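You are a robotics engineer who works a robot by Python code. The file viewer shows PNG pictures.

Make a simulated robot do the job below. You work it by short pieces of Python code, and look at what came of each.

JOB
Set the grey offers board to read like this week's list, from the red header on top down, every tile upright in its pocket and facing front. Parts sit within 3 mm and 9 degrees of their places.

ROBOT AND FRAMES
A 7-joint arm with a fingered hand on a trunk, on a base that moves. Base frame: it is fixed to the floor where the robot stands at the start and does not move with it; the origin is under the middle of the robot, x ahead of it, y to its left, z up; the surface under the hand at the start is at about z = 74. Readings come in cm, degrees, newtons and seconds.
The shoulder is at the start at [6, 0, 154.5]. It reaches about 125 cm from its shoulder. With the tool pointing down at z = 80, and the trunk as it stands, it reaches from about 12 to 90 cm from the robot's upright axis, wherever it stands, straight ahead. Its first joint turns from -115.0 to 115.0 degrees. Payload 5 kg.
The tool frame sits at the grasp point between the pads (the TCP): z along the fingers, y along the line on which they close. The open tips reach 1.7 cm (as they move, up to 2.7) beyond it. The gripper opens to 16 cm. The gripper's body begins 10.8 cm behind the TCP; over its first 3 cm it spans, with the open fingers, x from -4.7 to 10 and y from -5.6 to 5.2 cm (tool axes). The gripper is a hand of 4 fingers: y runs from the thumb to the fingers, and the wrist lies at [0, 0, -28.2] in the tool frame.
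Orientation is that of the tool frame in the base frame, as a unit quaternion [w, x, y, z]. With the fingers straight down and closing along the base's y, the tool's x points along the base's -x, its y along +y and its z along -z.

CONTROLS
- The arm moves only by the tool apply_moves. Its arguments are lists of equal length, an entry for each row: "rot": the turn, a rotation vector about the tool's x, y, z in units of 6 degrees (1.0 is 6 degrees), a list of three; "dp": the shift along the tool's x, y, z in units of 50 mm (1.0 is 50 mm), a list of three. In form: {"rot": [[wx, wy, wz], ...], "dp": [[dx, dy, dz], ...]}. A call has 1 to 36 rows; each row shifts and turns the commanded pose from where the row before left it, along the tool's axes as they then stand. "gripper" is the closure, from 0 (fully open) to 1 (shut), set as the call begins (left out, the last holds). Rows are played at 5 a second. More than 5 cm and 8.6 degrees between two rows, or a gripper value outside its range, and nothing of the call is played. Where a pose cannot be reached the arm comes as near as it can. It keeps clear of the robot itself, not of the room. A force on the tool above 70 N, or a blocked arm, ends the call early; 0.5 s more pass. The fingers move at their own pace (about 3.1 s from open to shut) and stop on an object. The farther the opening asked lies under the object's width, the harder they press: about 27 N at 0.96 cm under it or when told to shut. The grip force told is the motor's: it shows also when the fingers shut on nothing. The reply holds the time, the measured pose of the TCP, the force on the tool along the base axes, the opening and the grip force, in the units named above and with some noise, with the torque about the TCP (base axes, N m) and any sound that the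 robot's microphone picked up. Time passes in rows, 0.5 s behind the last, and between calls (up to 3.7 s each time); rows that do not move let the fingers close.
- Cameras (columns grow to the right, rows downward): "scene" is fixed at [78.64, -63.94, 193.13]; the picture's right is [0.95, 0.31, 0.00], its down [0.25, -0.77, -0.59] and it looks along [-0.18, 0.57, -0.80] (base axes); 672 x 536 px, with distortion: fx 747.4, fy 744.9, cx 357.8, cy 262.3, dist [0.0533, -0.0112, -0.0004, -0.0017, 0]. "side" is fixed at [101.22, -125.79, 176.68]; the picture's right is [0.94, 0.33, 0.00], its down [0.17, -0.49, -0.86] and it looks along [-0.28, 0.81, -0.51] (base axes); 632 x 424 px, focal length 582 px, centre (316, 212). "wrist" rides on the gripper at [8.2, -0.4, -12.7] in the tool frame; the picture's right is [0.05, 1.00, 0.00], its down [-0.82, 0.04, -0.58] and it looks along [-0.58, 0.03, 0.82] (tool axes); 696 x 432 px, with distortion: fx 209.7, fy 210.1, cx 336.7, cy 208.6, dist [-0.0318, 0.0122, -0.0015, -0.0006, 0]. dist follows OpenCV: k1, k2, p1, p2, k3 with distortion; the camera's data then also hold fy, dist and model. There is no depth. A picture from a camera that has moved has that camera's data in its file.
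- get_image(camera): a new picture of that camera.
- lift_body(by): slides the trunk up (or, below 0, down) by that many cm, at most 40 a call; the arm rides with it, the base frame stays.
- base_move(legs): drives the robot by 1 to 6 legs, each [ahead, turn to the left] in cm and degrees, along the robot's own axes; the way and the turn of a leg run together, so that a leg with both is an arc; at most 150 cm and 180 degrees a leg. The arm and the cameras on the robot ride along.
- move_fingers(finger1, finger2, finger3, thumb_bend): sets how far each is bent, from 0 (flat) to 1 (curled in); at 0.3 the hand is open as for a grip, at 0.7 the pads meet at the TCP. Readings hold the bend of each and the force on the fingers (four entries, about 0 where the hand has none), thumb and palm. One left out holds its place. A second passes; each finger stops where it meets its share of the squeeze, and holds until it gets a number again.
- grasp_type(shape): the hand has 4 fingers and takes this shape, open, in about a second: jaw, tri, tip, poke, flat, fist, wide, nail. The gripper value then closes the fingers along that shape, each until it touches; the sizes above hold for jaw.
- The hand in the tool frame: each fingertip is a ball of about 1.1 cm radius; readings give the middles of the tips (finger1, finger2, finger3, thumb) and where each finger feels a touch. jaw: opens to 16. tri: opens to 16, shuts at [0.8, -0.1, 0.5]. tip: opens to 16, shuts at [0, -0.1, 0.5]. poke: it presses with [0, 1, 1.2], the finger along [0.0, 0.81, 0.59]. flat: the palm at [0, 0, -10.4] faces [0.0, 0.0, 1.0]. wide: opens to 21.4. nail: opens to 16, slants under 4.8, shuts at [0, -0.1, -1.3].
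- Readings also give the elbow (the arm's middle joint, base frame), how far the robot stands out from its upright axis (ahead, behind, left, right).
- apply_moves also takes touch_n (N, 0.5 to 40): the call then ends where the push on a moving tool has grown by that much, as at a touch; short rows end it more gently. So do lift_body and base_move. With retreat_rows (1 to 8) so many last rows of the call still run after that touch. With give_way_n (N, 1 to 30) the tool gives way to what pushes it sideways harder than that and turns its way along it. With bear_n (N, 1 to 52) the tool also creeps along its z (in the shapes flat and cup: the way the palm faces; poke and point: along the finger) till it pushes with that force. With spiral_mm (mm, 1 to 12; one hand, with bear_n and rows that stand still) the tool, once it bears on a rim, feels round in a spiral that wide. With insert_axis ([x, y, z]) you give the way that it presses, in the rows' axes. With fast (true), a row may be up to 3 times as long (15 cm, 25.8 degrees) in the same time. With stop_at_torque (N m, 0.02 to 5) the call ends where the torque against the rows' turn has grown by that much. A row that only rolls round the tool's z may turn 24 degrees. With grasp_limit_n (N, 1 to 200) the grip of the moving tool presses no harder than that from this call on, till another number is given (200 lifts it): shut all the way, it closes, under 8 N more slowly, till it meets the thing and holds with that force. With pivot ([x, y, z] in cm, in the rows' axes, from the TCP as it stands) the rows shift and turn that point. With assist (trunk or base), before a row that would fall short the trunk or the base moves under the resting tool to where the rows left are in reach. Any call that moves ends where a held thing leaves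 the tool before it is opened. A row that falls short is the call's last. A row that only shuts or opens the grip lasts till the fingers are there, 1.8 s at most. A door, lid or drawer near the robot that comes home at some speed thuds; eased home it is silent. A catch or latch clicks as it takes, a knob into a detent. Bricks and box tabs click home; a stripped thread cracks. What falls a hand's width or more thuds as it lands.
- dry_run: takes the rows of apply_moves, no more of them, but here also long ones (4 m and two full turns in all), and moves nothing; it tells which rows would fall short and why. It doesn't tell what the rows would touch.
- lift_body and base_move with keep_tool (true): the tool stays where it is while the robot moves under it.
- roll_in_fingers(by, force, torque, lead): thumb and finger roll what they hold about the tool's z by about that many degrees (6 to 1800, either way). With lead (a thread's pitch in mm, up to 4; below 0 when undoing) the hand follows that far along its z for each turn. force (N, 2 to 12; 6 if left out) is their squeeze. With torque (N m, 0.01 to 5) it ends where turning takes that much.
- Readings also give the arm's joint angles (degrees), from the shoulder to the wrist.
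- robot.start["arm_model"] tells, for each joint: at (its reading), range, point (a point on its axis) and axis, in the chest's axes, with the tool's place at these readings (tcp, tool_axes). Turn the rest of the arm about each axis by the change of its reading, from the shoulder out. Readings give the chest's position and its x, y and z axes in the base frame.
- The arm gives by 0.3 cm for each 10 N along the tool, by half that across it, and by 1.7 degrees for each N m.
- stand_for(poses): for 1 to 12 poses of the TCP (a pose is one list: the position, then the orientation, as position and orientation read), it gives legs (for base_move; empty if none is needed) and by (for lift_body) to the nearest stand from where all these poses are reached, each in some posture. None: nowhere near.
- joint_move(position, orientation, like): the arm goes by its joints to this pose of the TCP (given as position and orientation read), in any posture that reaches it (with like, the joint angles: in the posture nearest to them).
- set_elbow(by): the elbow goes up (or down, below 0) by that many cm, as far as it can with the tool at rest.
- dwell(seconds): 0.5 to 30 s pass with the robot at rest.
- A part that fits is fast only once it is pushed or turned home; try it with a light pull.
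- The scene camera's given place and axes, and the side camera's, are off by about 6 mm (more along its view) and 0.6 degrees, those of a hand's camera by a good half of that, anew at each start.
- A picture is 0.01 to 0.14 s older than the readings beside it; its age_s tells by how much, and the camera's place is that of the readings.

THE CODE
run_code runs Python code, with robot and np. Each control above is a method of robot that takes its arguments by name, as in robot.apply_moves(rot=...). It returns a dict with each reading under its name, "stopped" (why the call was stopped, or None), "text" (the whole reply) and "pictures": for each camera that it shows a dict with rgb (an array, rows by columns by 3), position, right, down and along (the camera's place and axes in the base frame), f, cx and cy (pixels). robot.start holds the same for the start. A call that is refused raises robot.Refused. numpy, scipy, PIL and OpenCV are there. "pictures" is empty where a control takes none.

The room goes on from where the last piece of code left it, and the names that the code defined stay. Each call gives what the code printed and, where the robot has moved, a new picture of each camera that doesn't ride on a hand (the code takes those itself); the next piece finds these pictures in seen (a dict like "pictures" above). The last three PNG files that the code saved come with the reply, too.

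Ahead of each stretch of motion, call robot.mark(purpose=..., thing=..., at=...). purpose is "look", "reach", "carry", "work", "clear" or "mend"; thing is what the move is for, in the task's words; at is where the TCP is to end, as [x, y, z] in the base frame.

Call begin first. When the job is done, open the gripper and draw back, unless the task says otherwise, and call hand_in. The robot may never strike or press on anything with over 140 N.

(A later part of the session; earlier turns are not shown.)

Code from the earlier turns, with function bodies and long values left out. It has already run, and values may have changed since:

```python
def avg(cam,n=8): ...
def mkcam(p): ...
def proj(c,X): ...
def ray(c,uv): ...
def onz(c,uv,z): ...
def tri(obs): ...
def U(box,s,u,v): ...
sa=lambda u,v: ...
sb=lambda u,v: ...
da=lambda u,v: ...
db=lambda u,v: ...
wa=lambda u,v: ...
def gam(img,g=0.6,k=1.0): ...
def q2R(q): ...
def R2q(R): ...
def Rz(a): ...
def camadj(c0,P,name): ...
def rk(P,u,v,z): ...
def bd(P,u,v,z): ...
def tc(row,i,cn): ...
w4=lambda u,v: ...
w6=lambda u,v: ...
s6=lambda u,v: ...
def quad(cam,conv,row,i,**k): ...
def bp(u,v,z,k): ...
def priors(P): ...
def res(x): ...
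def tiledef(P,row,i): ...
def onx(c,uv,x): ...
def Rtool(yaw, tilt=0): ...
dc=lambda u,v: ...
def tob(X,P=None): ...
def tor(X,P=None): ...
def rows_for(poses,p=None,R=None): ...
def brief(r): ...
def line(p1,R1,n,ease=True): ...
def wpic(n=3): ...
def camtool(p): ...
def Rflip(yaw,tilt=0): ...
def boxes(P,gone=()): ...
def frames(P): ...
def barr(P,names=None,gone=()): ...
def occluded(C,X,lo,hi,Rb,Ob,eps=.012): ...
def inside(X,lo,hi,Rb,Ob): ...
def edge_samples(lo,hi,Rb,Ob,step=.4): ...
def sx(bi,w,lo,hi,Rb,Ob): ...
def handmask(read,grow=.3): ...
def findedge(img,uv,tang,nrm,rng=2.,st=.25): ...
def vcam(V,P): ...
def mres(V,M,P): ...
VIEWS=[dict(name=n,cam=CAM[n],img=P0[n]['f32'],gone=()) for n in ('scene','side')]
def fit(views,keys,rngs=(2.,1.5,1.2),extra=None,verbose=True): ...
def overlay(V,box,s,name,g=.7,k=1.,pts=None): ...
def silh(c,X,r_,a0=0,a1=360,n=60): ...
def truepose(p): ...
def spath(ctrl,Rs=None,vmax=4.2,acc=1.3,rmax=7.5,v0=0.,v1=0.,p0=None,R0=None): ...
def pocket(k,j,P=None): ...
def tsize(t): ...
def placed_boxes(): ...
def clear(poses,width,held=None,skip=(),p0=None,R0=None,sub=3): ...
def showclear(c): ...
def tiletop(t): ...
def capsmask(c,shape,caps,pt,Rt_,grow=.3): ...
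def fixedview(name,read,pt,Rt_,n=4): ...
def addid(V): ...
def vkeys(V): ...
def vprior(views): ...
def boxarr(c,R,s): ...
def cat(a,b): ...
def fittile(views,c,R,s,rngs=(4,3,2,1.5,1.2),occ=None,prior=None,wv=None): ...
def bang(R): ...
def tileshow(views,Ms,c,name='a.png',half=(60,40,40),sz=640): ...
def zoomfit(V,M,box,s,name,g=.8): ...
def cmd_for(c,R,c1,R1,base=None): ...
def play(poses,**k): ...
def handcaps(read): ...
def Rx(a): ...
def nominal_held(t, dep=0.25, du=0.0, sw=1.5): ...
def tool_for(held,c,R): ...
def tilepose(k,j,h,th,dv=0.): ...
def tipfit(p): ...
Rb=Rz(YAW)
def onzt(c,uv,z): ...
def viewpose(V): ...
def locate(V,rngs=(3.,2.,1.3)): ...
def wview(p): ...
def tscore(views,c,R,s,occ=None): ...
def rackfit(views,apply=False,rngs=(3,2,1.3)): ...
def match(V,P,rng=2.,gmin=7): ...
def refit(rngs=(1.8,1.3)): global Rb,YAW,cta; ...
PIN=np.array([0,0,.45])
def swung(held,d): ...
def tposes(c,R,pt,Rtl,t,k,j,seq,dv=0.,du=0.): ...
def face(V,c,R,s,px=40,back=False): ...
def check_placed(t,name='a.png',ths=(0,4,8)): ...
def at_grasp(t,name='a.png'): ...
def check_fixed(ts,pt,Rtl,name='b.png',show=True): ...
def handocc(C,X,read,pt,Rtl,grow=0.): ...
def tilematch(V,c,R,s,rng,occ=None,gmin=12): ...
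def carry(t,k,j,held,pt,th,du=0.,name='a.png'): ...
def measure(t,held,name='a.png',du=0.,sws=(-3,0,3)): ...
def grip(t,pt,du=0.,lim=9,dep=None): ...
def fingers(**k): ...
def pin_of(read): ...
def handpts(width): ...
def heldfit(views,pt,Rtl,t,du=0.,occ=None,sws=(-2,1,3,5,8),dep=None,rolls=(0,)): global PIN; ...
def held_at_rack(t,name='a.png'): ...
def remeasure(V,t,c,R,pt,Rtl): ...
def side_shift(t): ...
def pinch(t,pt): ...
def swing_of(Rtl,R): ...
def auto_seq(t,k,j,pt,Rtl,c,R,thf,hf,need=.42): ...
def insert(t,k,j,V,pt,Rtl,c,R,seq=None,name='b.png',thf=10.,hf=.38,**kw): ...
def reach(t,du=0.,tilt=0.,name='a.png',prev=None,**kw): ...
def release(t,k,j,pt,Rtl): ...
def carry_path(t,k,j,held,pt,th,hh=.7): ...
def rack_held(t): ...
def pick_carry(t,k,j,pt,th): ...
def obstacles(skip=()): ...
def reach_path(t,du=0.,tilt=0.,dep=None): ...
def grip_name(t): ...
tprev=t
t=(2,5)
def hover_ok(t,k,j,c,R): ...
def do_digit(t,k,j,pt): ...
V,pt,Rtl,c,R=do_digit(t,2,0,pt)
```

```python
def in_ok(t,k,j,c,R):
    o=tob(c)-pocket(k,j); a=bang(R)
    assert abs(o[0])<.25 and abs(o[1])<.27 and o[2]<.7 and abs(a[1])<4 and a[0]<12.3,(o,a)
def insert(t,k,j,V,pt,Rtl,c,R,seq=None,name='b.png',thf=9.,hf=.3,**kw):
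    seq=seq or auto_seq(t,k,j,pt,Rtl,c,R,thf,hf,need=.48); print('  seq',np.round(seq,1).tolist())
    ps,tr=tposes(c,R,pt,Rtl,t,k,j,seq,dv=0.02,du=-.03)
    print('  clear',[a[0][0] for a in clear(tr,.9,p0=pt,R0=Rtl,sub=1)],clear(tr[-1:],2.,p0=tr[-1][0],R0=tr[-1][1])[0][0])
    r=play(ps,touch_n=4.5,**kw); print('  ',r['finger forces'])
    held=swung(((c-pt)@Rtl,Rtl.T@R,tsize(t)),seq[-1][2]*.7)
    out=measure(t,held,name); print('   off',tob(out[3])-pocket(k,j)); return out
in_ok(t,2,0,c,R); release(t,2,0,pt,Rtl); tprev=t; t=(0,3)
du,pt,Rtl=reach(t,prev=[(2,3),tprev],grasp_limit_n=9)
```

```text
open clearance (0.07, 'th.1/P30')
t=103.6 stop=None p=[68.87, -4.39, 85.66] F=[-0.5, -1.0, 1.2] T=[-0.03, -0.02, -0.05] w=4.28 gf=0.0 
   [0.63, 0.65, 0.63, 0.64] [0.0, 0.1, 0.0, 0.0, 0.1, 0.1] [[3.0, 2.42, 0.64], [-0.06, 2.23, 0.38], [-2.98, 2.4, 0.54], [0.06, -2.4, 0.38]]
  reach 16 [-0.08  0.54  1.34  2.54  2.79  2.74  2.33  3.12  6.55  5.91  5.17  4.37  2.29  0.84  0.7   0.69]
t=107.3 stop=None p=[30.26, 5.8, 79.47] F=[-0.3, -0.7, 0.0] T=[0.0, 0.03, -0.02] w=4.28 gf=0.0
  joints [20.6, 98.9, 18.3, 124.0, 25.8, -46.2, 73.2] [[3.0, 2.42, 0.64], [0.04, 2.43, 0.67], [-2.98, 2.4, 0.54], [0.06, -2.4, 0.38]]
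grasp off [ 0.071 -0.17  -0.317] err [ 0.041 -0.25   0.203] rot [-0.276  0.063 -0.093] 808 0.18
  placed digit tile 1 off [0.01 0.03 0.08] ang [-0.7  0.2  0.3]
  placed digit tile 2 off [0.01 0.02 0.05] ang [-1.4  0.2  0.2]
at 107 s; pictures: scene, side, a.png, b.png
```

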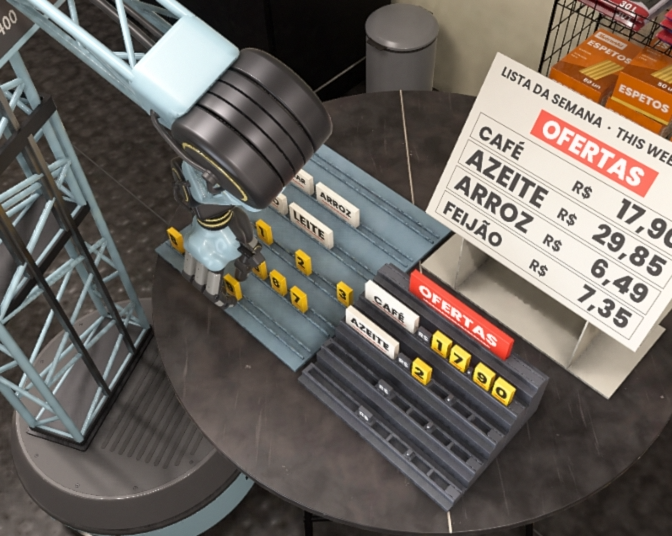

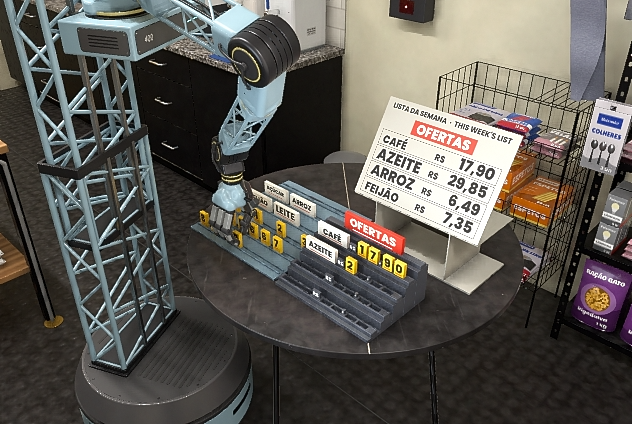

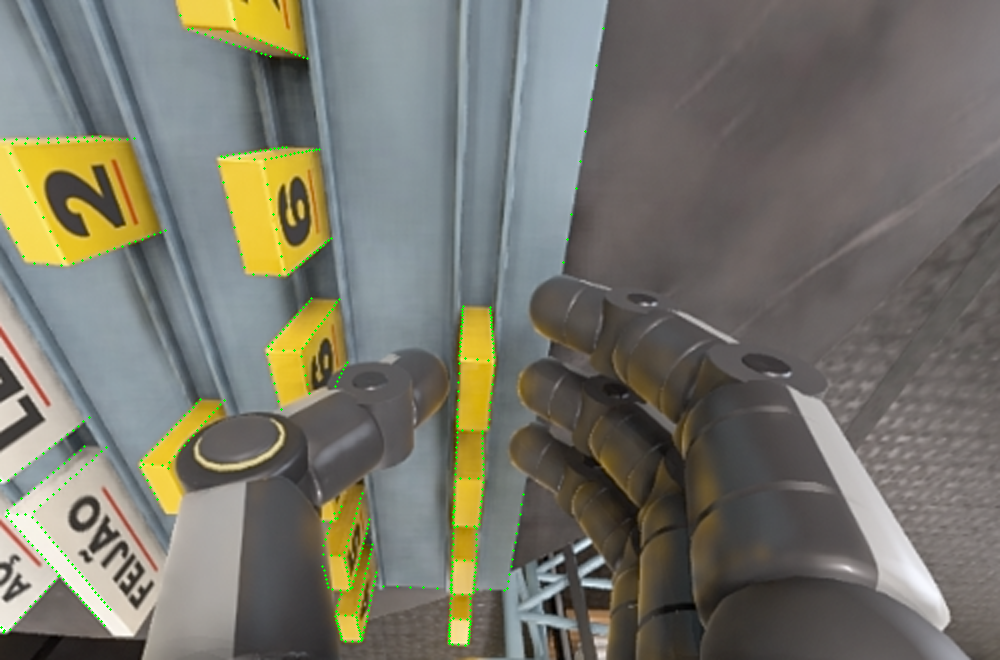

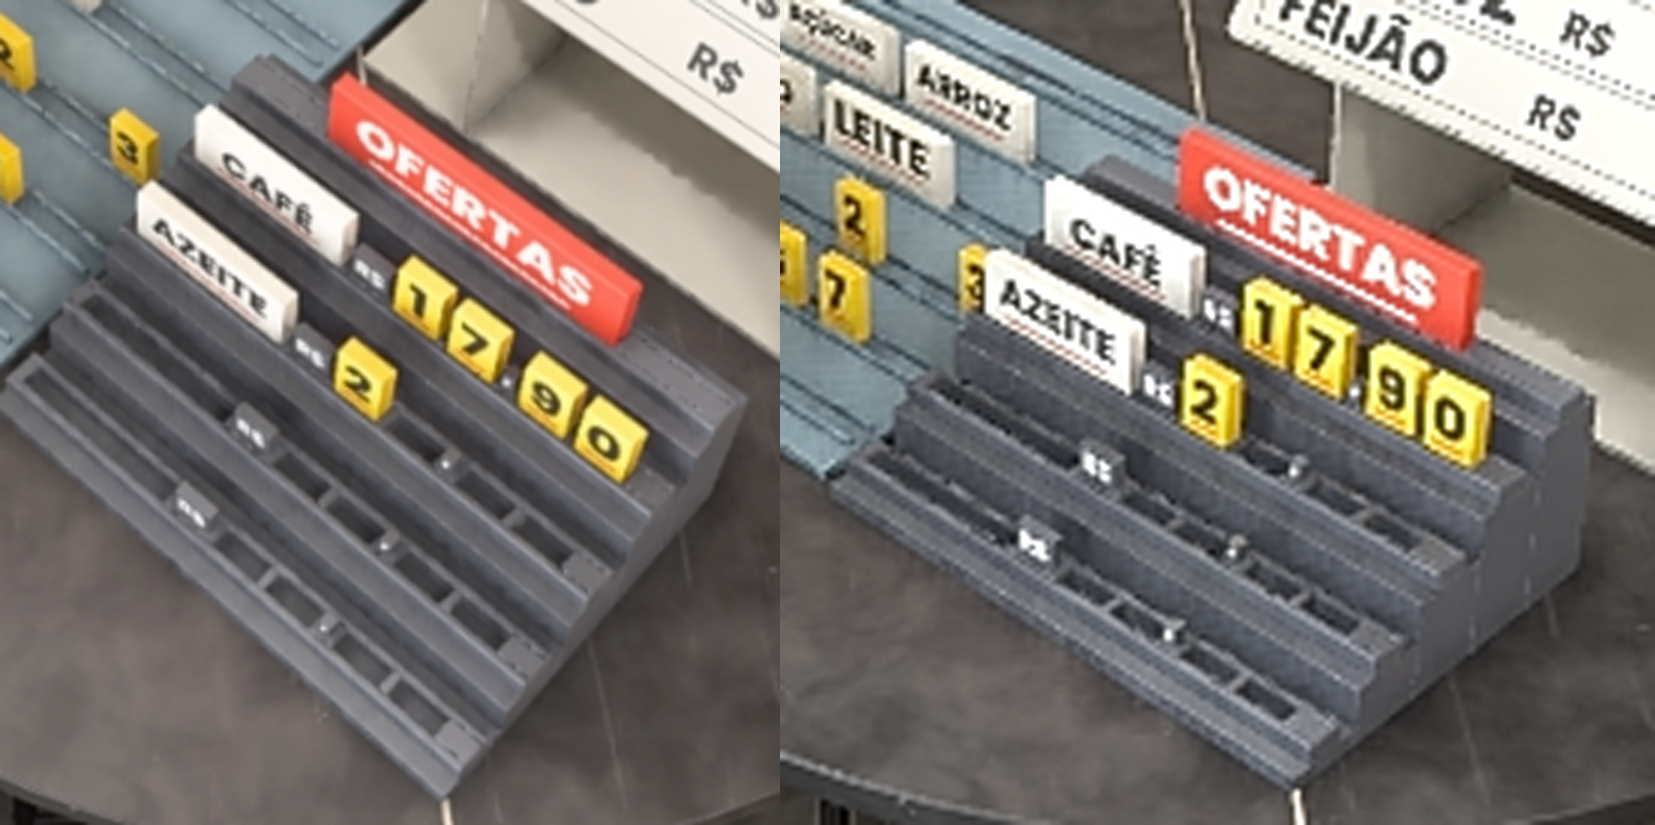

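```python
ERACK=np.array([-.03,-.12,.19])
V,pt,Rtl,c,R=do_digit(t,2,1,pt)
```

```text
t=108.6 stop=None p=[30.29, 5.83, 79.46] F=[0.3, 0.8, -0.2] T=[0.03, -0.01, 0.0] w=3.64 gf=4.4 
   [0.63, 0.69, 0.63, 0.69] [0.0, 3.9, 0.0, 0.0, 4.6, 0.0] [[3.0, 2.42, 0.64], [0.05, 1.38, 0.34], [-2.98, 2.4, 0.54], [0.06, -1.66, 0.53]]
  held [ 0.001 -0.047  4.734] sw [ 2.344  2.571 -0.704] [0.098 0.043 0.087] [(5811, 2.1), (5708, 2.0), (5704, 2.0), (4605, 3.1), (4079, 8.1)]
  carry 18 rows [1.12, 1.25, 2.77, 5.23, 6.69, 7.44, 8.14, 7.07, 6.45, 6.78, 7.25, 7.19, 6.13, 4.75, 3.3, 2.22, 1.57, 1.18] [0.35, 1.57, 3.12, 4.55, 5.49, 5.87, 6.42, 6.39, 6.22, 6.8, 6.25, 5.96, 5.24, 3.22, 1.11, 0.56, 0.55, 0.55]
t=113.4 stop=None p=[72.2, -6.12, 87.27] F=[-0.1, -0.4, -0.2] T=[0.01, -0.01, -0.01] w=3.57 gf=4.3
  joints [3.4, 80.4, -5.3, 85.4, 40.2, 15.9, 72.1] [0.0, 4.5, 0.0, 0.0, 4.7, 0.1]
  loc 620 0.24 err [ 0.146 -0.187  0.218] | tile [21.183 11.582 82.724] [ 6.857 -0.03   2.016] sd [0.03  0.026 0.067]
   tool [-0.116  0.046  4.654] sw [ 1.56  -0.198 -2.179] [(6537, 6.9), (6532, 6.8), (6507, 7.2)]
   pocket [21.152 11.985 80.698]
  seq [[1.8, 7.9, 0.0], [1.5, 9.0, 0.0], [1.2, 9.0, 0.0], [0.8, 9.0, 0.0], [0.3, 9.0, -2.5]]
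  clear [0.93, 0.91, 0.73, 0.53, 0.47] (0.08, 'th.1/P31')
t=114.9 stop=None p=[72.18, -5.76, 85.51] F=[-0.7, 0.3, 0.2] T=[-0.07, 0.01, -0.02] w=3.57 gf=5.3
   [0.0, 5.3, 0.1, 0.0, 4.8, 0.1]
  loc 559 0.26 err [ 0.126 -0.181  0.126] | tile [21.099 12.111 80.921] [8.848 0.016 0.144] sd [0.102 0.068 0.086]
   tool [-0.114  0.209  4.638] sw [-1.204 -0.201 -2.054] [(5293, 8.8), (5293, 8.9), (5274, 8.9)]
   off [-0.053  0.127  0.223]
at 115 s; pictures: scene, side, a.png, b.png
```

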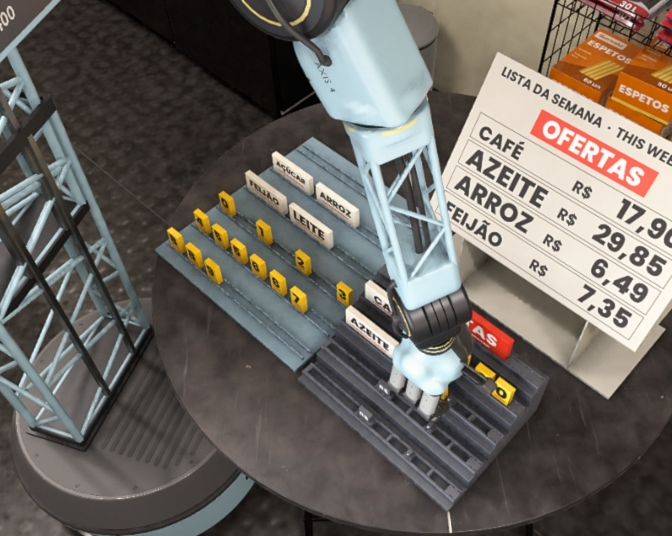

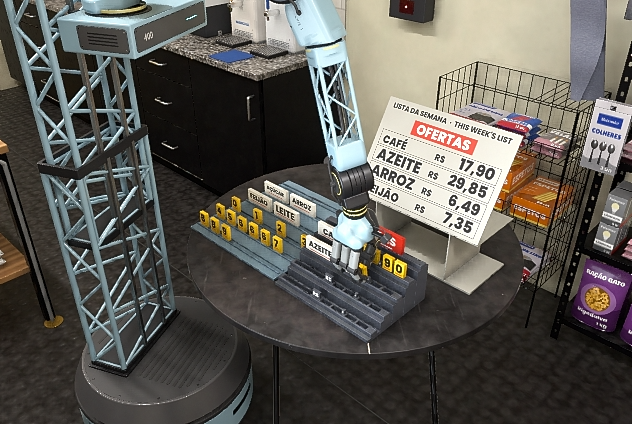

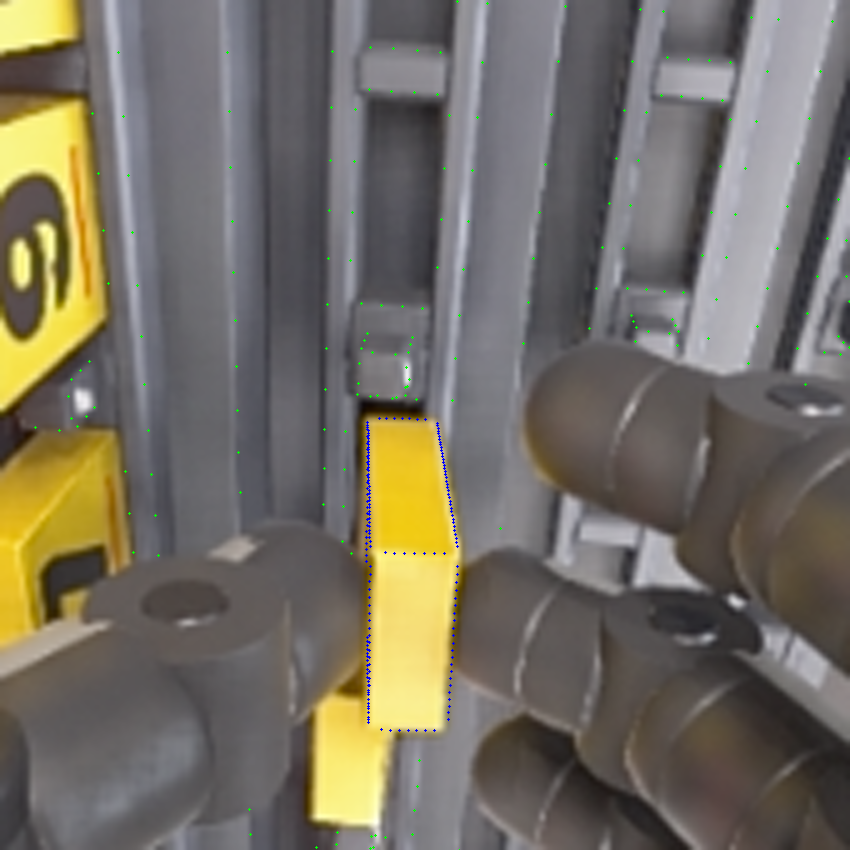

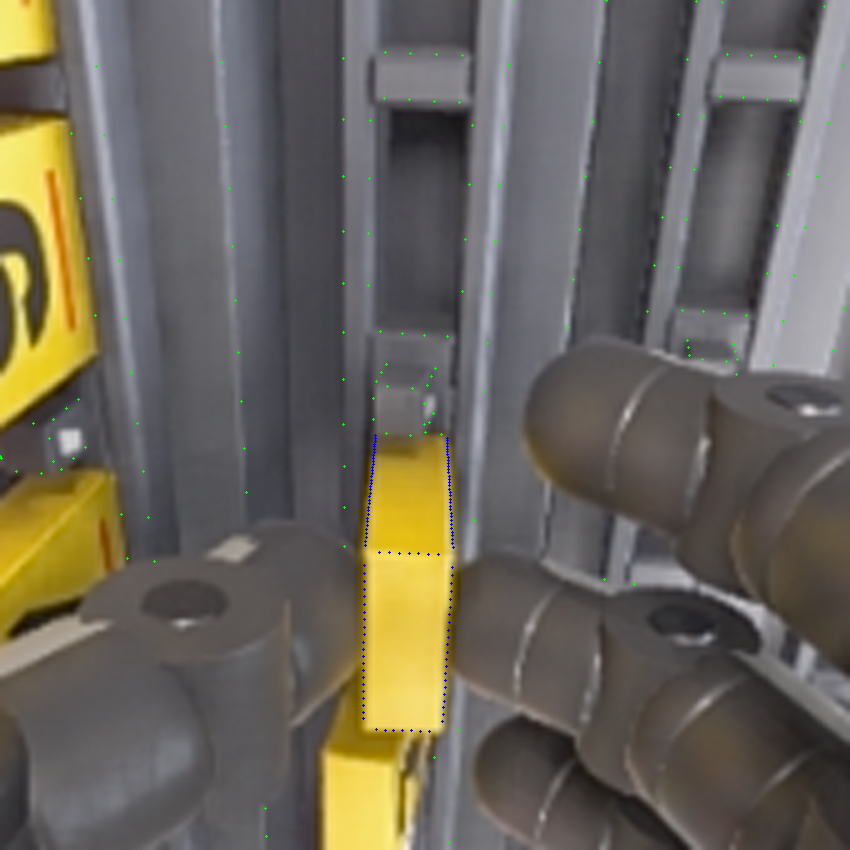

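```python
def rack_held(t):
    held,pt,Rtl=held_at_rack(t,None); assert abs(held[0][2]-4.65)<.35
    o=Rb.T@(pt-tiletop(t)); sw=.5*swing_of(np.eye(3),held[1])+1.3
    h=nominal_held(t,-o[2],o[0]+.05,sw); return (h[0]+[0,.14+PIN[1],0],Rz(-1.4)@h[1],h[2]),pt
in_ok(t,2,1,c,R); release(t,2,1,pt,Rtl); tprev=t; t=(0,1)
du,pt,Rtl=reach(t,prev=[(1,6),tprev])
```

```text
open clearance (0.04, 'th.1/P31')
t=116.2 stop=None p=[72.21, -5.79, 85.46] F=[0.5, -0.6, 0.5] T=[0.01, 0.0, 0.02] w=4.23 gf=0.0 
   [0.63, 0.64, 0.63, 0.64] [0.0, 0.0, 0.0, 0.1, 0.1, 0.1] [[3.0, 2.42, 0.64], [0.03, 2.31, 0.48], [-2.98, 2.4, 0.54], [-0.01, -2.34, 0.48]]
  reach 20 [-0.15  0.45  1.17  1.86  2.7   2.9   2.83  2.7   4.29  7.42  7.5   7.22  6.5   6.08  5.49  4.1   1.92  0.68  0.62  0.65]
t=120.6 stop=None p=[20.51, 10.58, 79.38] F=[-0.3, 0.1, -0.8] T=[-0.03, -0.01, 0.01] w=4.24 gf=0.0
  joints [17.3, 108.9, 19.5, 127.8, 21.5, -59.9, 79.8] [[3.0, 2.42, 0.64], [0.09, 2.55, 0.61], [-2.98, 2.4, 0.54], [-0.01, -2.34, 0.48]]
grasp off [ 0.118 -0.022 -0.418] err [ 0.088 -0.142  0.172] rot [-0.136 -0.297  0.134] 555 0.21
  placed digit tile 7 off [0.04 0.05 0.1 ] ang [0.3 0.3 0.5]
  placed digit tile 9 off [0.03 0.01 0.05] ang [-1.6 -0.1  0.4]
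at 121 s; pictures: scene, side, a.png, b.png
```

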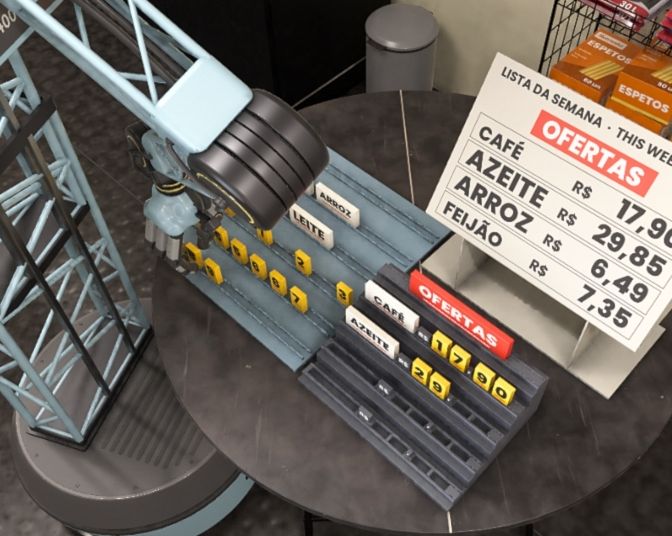

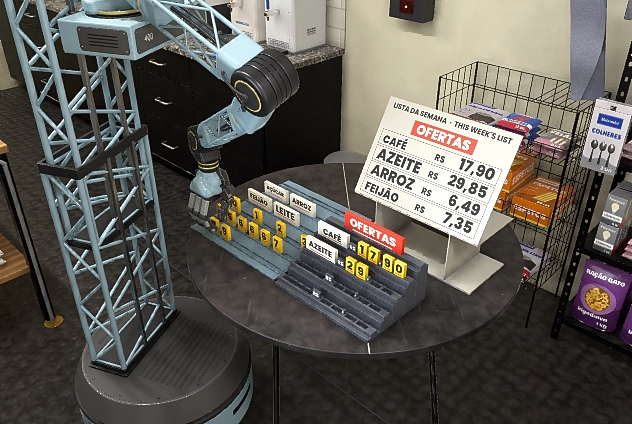

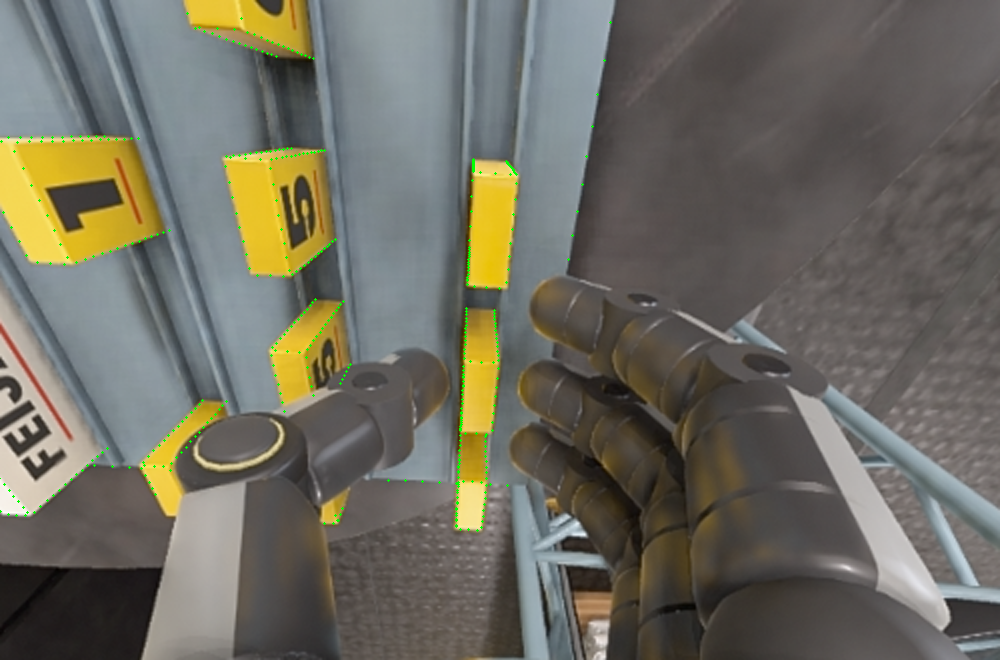

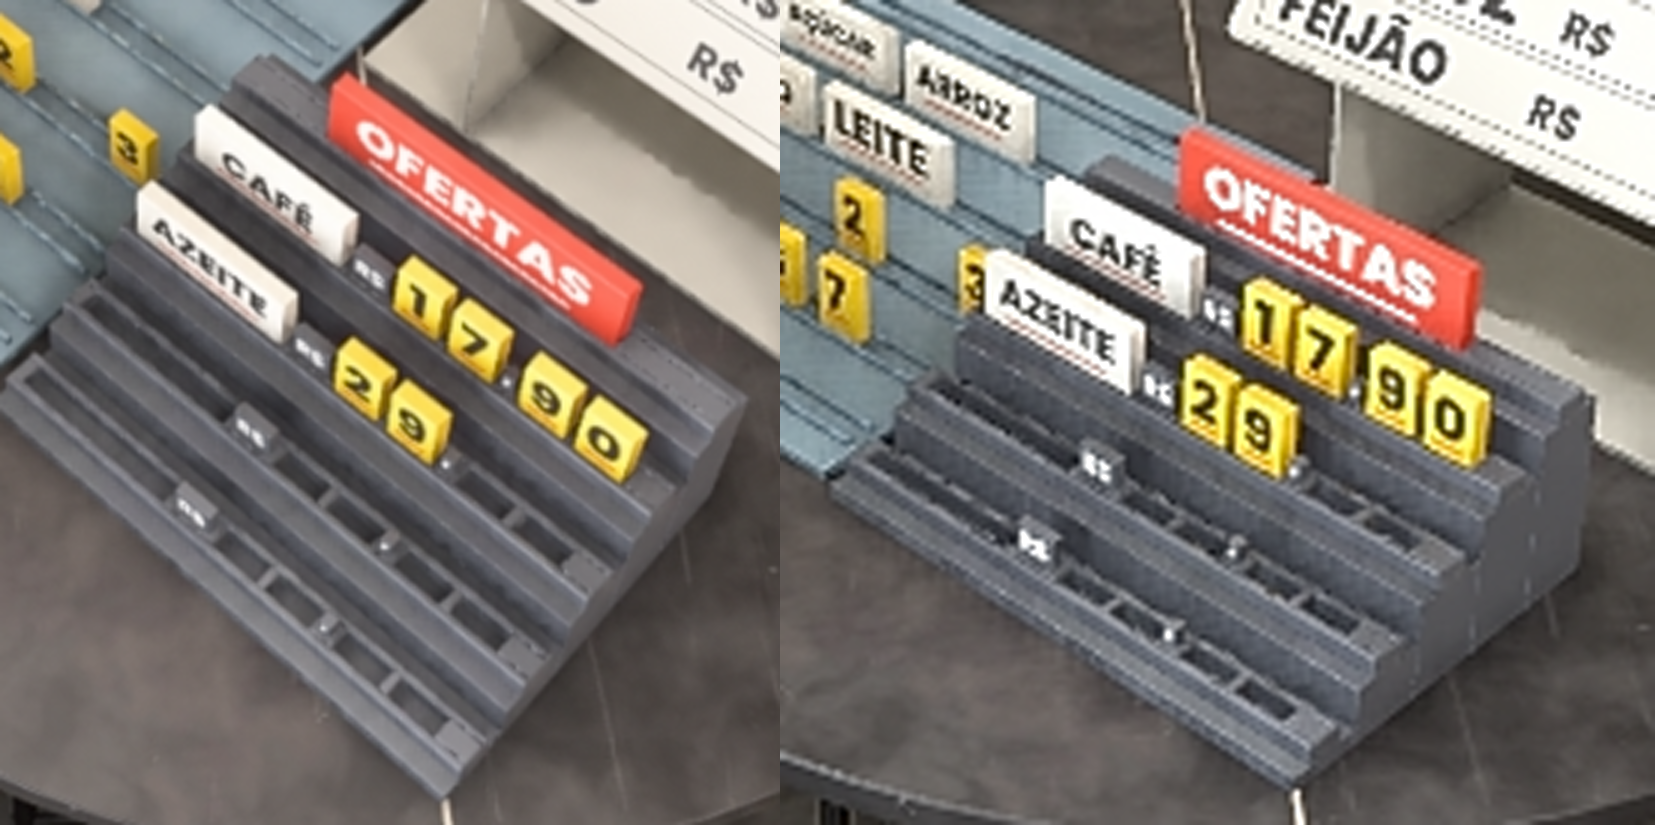

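```python
EBOARD=np.array([.13,-.18,.13])
V,pt,Rtl,c,R=do_digit(t,2,2,pt)
```

```text
t=121.9 stop=None p=[20.49, 10.58, 79.42] F=[0.2, 0.1, 0.3] T=[-0.03, 0.03, 0.01] w=3.64 gf=2.4 
   [0.63, 0.69, 0.63, 0.68] [0.1, 2.7, 0.1, 0.1, 2.8, 0.0] [[3.0, 2.42, 0.64], [-0.04, 1.44, 0.3], [-2.98, 2.4, 0.54], [-0.05, -1.76, 0.46]]
  held [0.083 0.049 4.649] sw [ 0.281  2.791 -0.396] [0.1   0.046 0.09 ] [(6792, 0.2), (6773, 0.3), (6729, 0.2), (6672, 0.1), (6672, 0.2)]
  carry 21 rows [0.97, 1.0, 2.34, 4.46, 5.85, 6.66, 7.34, 8.09, 8.37, 6.65, 4.16, 4.02, 4.13, 4.28, 4.48, 4.67, 4.58, 3.97, 2.67, 1.62, 1.24] [0.38, 1.65, 1.47, 1.41, 2.79, 3.59, 5.28, 6.1, 6.17, 6.13, 3.7, 3.35, 3.04, 2.79, 2.66, 2.63, 2.18, 1.3, 1.18, 0.55, 0.56]
t=126.6 stop=None p=[76.73, -8.27, 87.2] F=[-0.2, 0.0, -0.9] T=[-0.05, 0.01, -0.02] w=3.55 gf=3.6
  joints [5.5, 82.7, -5.9, 77.3, 37.9, 21.7, 74.6] [0.0, 3.5, 0.0, 0.0, 3.4, 0.1]
  loc 741 0.3 err [ 0.323 -0.219  0.097] | tile [26.163 11.71  82.513] [ 8.665  0.922 -0.05 ] sd [0.029 0.027 0.063]
   tool [-0.168  0.082  4.662] sw [ 1.056 -0.99  -1.104] [(6332, 8.7), (6324, 8.6), (6319, 8.6)]
   pocket [25.981 11.985 80.698]
  seq [[1.6, 8.8, 0.0], [1.5, 9.0, 0.0], [1.2, 9.0, 0.0], [0.8, 9.0, 0.0], [0.3, 9.0, -2.0]]
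  clear [1.01, 0.96, 0.79, 0.6, 0.5] (0.09, 'th.1/P32')
t=128.3 stop=None p=[76.59, -7.84, 85.52] F=[-0.1, 1.2, -0.6] T=[-0.02, 0.06, 0.0] w=3.55 gf=2.7
   [0.1, 3.3, 0.0, 0.0, 3.6, 0.0]
  loc 677 0.34 err [ 0.241 -0.224  0.076] | tile [25.872 12.124 80.992] [9.514 0.066 0.042] sd [0.101 0.063 0.085]
   tool [-0.167  0.183  4.65 ] sw [-0.51  -1.096 -1.097] [(5280, 9.5), (5280, 9.5), (5269, 9.6)]
   off [-0.108  0.139  0.294]
at 128 s; pictures: scene, side, a.png, b.png
```

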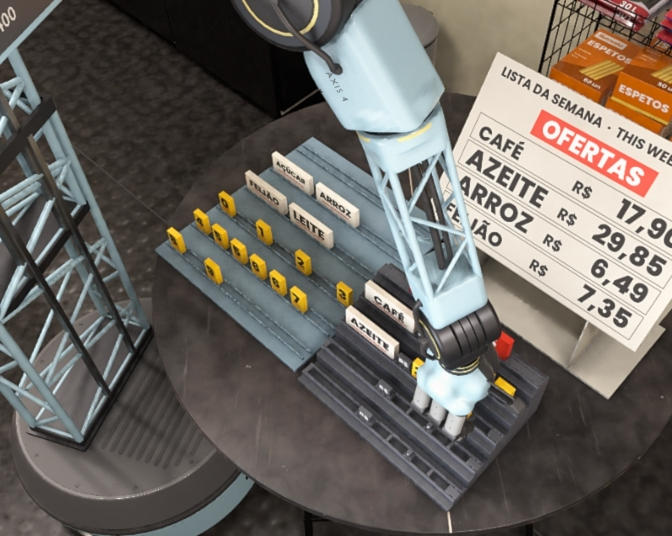

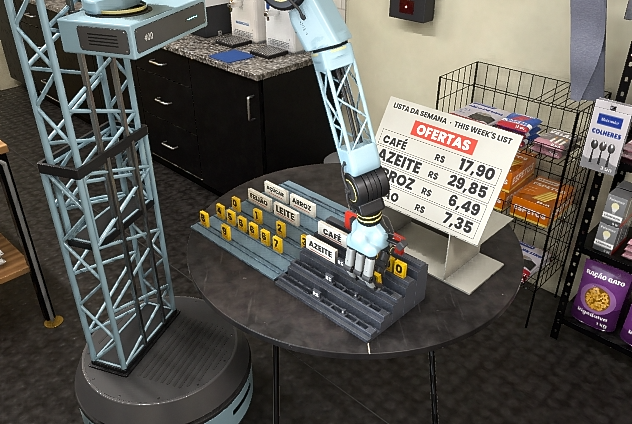

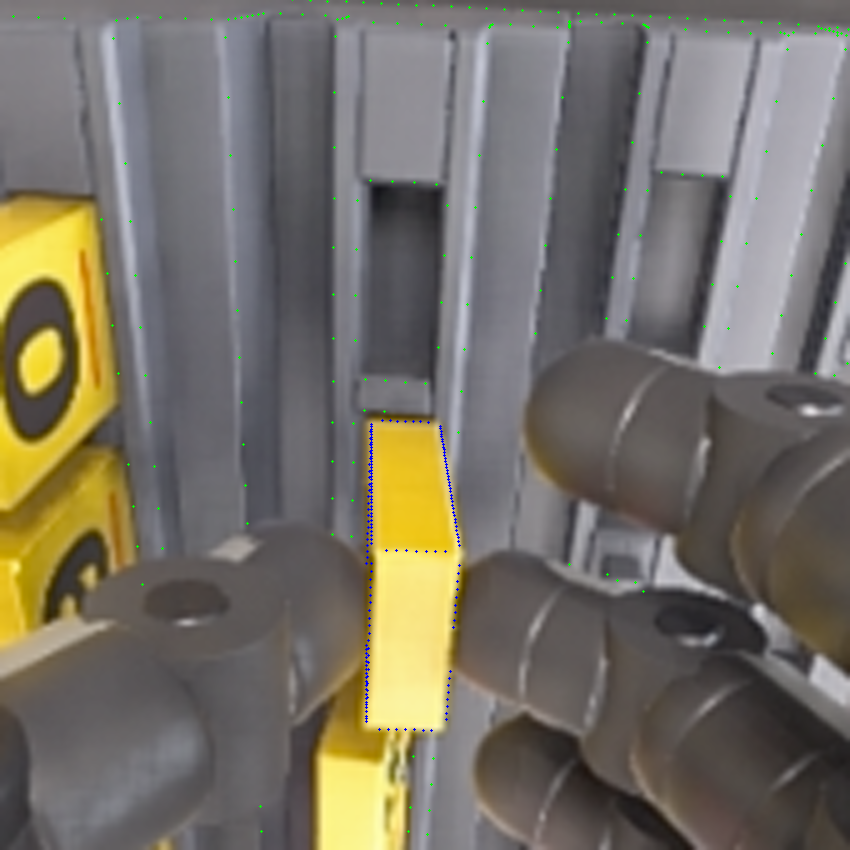

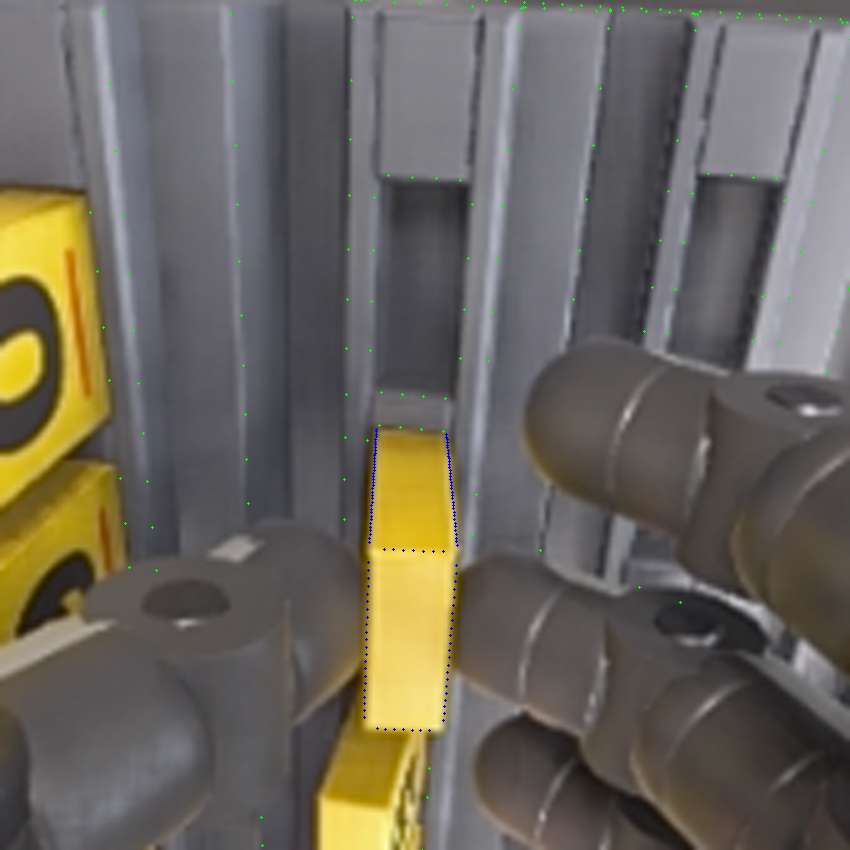

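```python
in_ok(t,2,2,c,R); VIEWS.append(V); refit((1.8,1.3))
release(t,2,2,pt,Rtl); tprev=t; t=(1,2)
du,pt,Rtl=reach(t,prev=[(0,4),tprev])
```

```text
rx=10.50; ry=11.33; rth=-25.10; rW=40.10; rD=44.06; rz=74.81; t=1.18; dw=3.02; dz=79.89; nw=11.04; nz=79.88; hw=20.04; hz=80.86; v0=3.49; du0=3.55; dup=5.52; nu0=7.06; nup=13.03; hu=20.08; bx=48.08; by=-7.38; bth=-25.07; bW=33.57; sd=4.81; sh=2.61; bz=75.43; rv0=1.20; rv1=3.50; rh=1.23; pv0=1.64; pv1=3.11; nL=0.82; nR=12.08; pw=3.23; p0=17.39; p1=21.16; p2=25.99; p3=29.79; hL=6.61; hR=26.88; wristtx=-0.16; wristty=0.30; wristtz=-0.16; wristwx=0.19; wristwy=0.13; wristwz=0.36; v1=10.00; v2=16.53; v3=24.06; v4=31.58; v5=39.60; sL=12.67; sR=15.21; sH=3.24; sv0=2.04; sv1=2.78; cL=23.20; cR=23.92; cH=2.46; cv0=1.98; cv1=2.76
  open clearance (0.1, 'th.1/P32')
t=129.2 stop=None p=[76.6, -7.88, 85.5] F=[0.4, -0.2, -0.3] T=[0.0, -0.01, 0.03] w=4.24 gf=0.1 
   [0.63, 0.64, 0.63, 0.64] [0.0, 0.0, 0.1, 0.0, 0.0, 0.2] [[3.0, 2.42, 0.64], [-0.05, 2.38, 0.41], [-2.98, 2.4, 0.54], [0.05, -2.43, 0.44]]
  reach 19 [-0.09  0.53  1.44  2.53  3.26  3.21  2.76  2.38  2.16  3.25  5.66  6.27  5.52  4.77  3.71  1.87  0.66  0.6   0.63]
t=133.4 stop=None p=[28.21, 13.86, 79.51] F=[-0.6, 0.7, -0.2] T=[-0.01, 0.01, 0.03] w=4.24 gf=0.1
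  joints [10.2, 101.8, 22.9, 123.0, 30.0, -49.9, 79.3] [[3.0, 2.42, 0.64], [0.05, 2.44, 0.57], [-2.98, 2.4, 0.54], [0.05, -2.43, 0.44]]
grasp off [ 0.254 -0.231 -0.441] err [ 0.224 -0.351  0.149] rot [-0.066 -0.072  0.095] 618 0.21
  placed digit tile 9 off [0.02 0.01 0.01] ang [-2.   0.1  0.4]
  placed digit tile 8 off [0.01 0.02 0.09] ang [-1.  -0.   0.5]
at 133 s; pictures: scene, side, a.png, b.png
```

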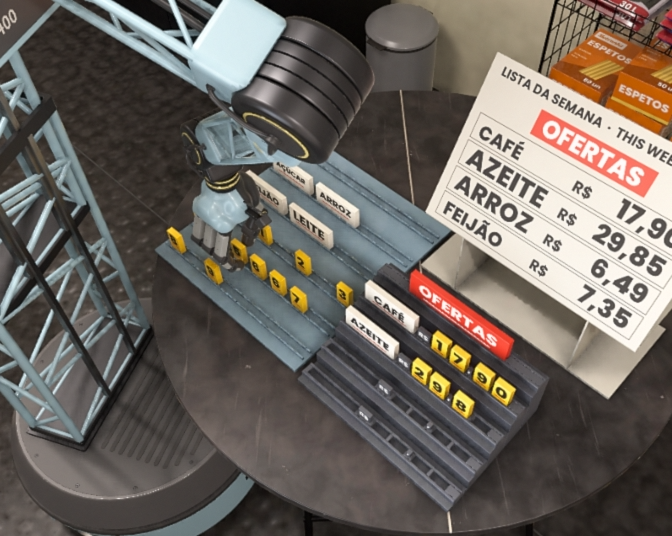

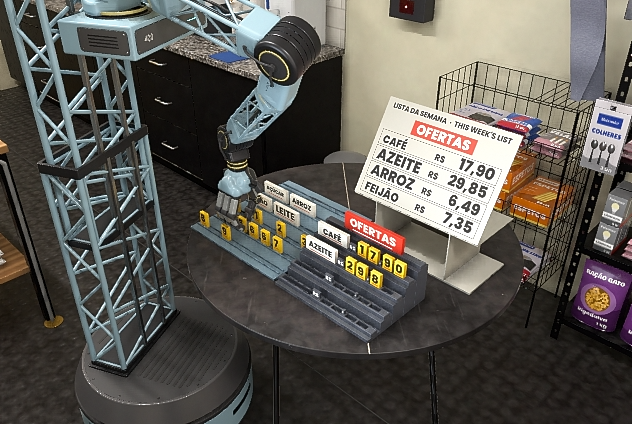

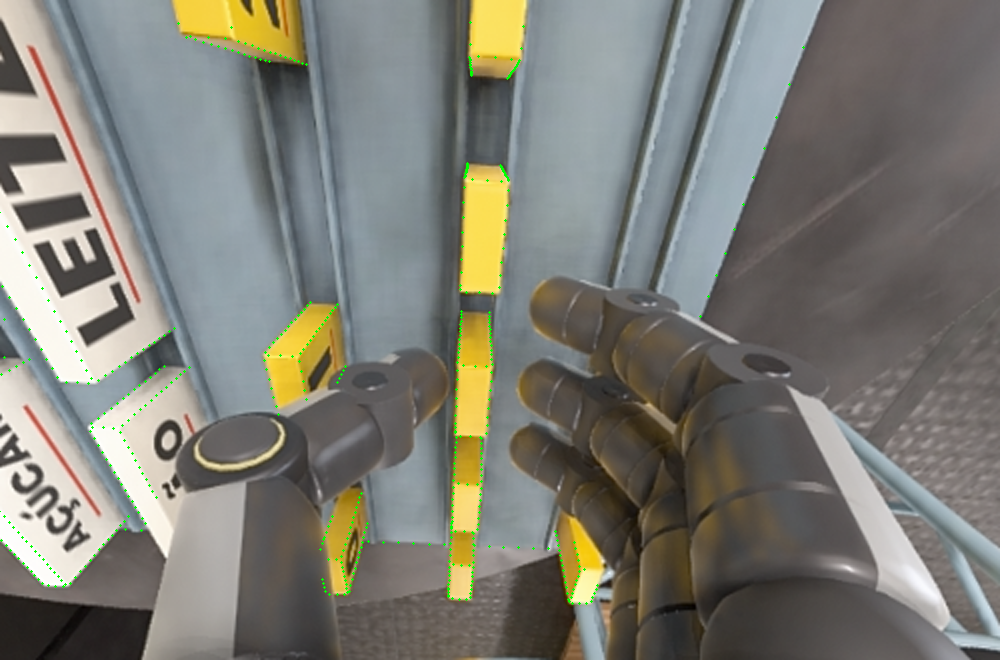

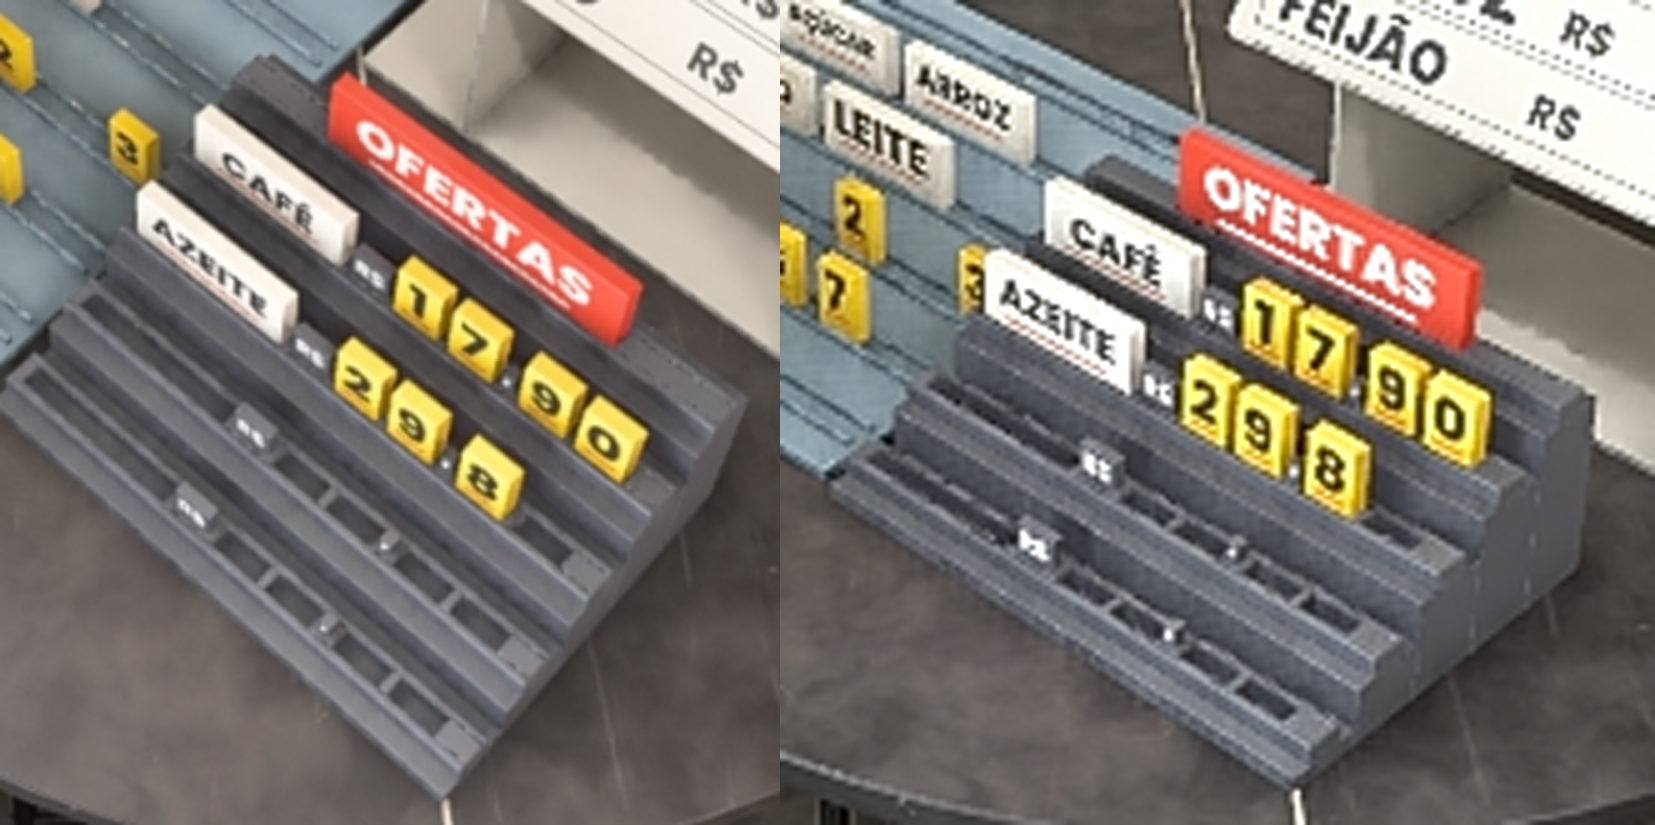

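```python
ERACK=np.array([.13,-.24,.17]); EBOARD=np.array([.26,-.28,.08])
V,pt,Rtl,c,R=do_digit(t,2,3,pt)
```

```text
t=134.7 stop=None p=[28.2, 13.87, 79.55] F=[0.1, 0.1, 0.6] T=[0.0, 0.01, 0.02] w=3.65 gf=3.5 
   [0.63, 0.69, 0.63, 0.68] [0.1, 3.1, 0.0, 0.1, 3.4, 0.0] [[3.0, 2.42, 0.64], [-0.01, 1.48, 0.3], [-2.98, 2.4, 0.54], [0.03, -1.73, 0.45]]
  held [-0.321 -0.145  4.627] sw [ 3.472 -0.837 -0.067] [0.031 0.021 0.063] [(6300, 3.4), (6299, 3.4), (6298, 3.5), (6294, 3.5), (4985, 5.6)]
  carry 21 rows [0.79, 1.11, 2.52, 4.83, 6.45, 7.74, 8.57, 8.4, 6.42, 5.7, 6.12, 6.93, 7.62, 8.07, 7.97, 7.15, 5.47, 3.66, 2.49, 1.52, 1.12] [0.38, 1.65, 1.5, 1.69, 3.49, 4.73, 5.68, 6.43, 4.81, 4.0, 4.79, 5.71, 6.44, 6.86, 6.66, 5.62, 3.58, 1.13, 0.57, 0.73, 0.61]
t=139.5 stop=None p=[80.0, -9.54, 87.13] F=[0.0, 0.6, 1.2] T=[-0.01, -0.03, -0.01] w=3.55 gf=3.4
  joints [2.3, 85.1, -11.7, 70.4, 39.9, 27.7, 77.4] [0.0, 3.4, 0.0, 0.0, 3.4, 0.1]
  loc 683 0.26 err [ 0.149 -0.168  0.165] | tile [29.71  11.83  82.608] [7.903 0.267 0.819] sd [0.03  0.027 0.066]
   tool [-0.292  0.052  4.623] sw [ 1.751 -0.66  -2.217] [(6519, 7.9), (6515, 7.8), (6513, 7.8)]
   pocket [29.785 11.996 80.651]
  seq [[1.8, 8.5, 0.0], [1.5, 9.0, 0.0], [1.2, 9.0, 0.0], [0.8, 9.0, 0.0], [0.5, 9.0, -1.5], [0.3, 9.0, -3.0]]
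  clear [0.94, 0.89, 0.71, 0.51, 0.48, 0.5] (0.09, 'th.1/P33')
t=141.0 stop=None p=[80.12, -9.54, 85.63] F=[0.5, 0.0, -0.4] T=[0.04, 0.0, 0.03] w=3.55 gf=4.1
   [0.0, 3.7, 0.1, 0.0, 3.5, 0.1]
  loc 606 0.26 err [ 0.191 -0.26   0.22 ] | tile [29.788 12.119 81.037] [10.248  0.131 -0.288] sd [0.1   0.065 0.085]
   tool [-0.284  0.161  4.61 ] sw [-0.2   -0.592 -1.936] [(5433, 10.2), (5433, 10.3), (5432, 10.2)]
   off [0.003 0.123 0.386]
at 141 s; pictures: scene, side, a.png, b.png
```

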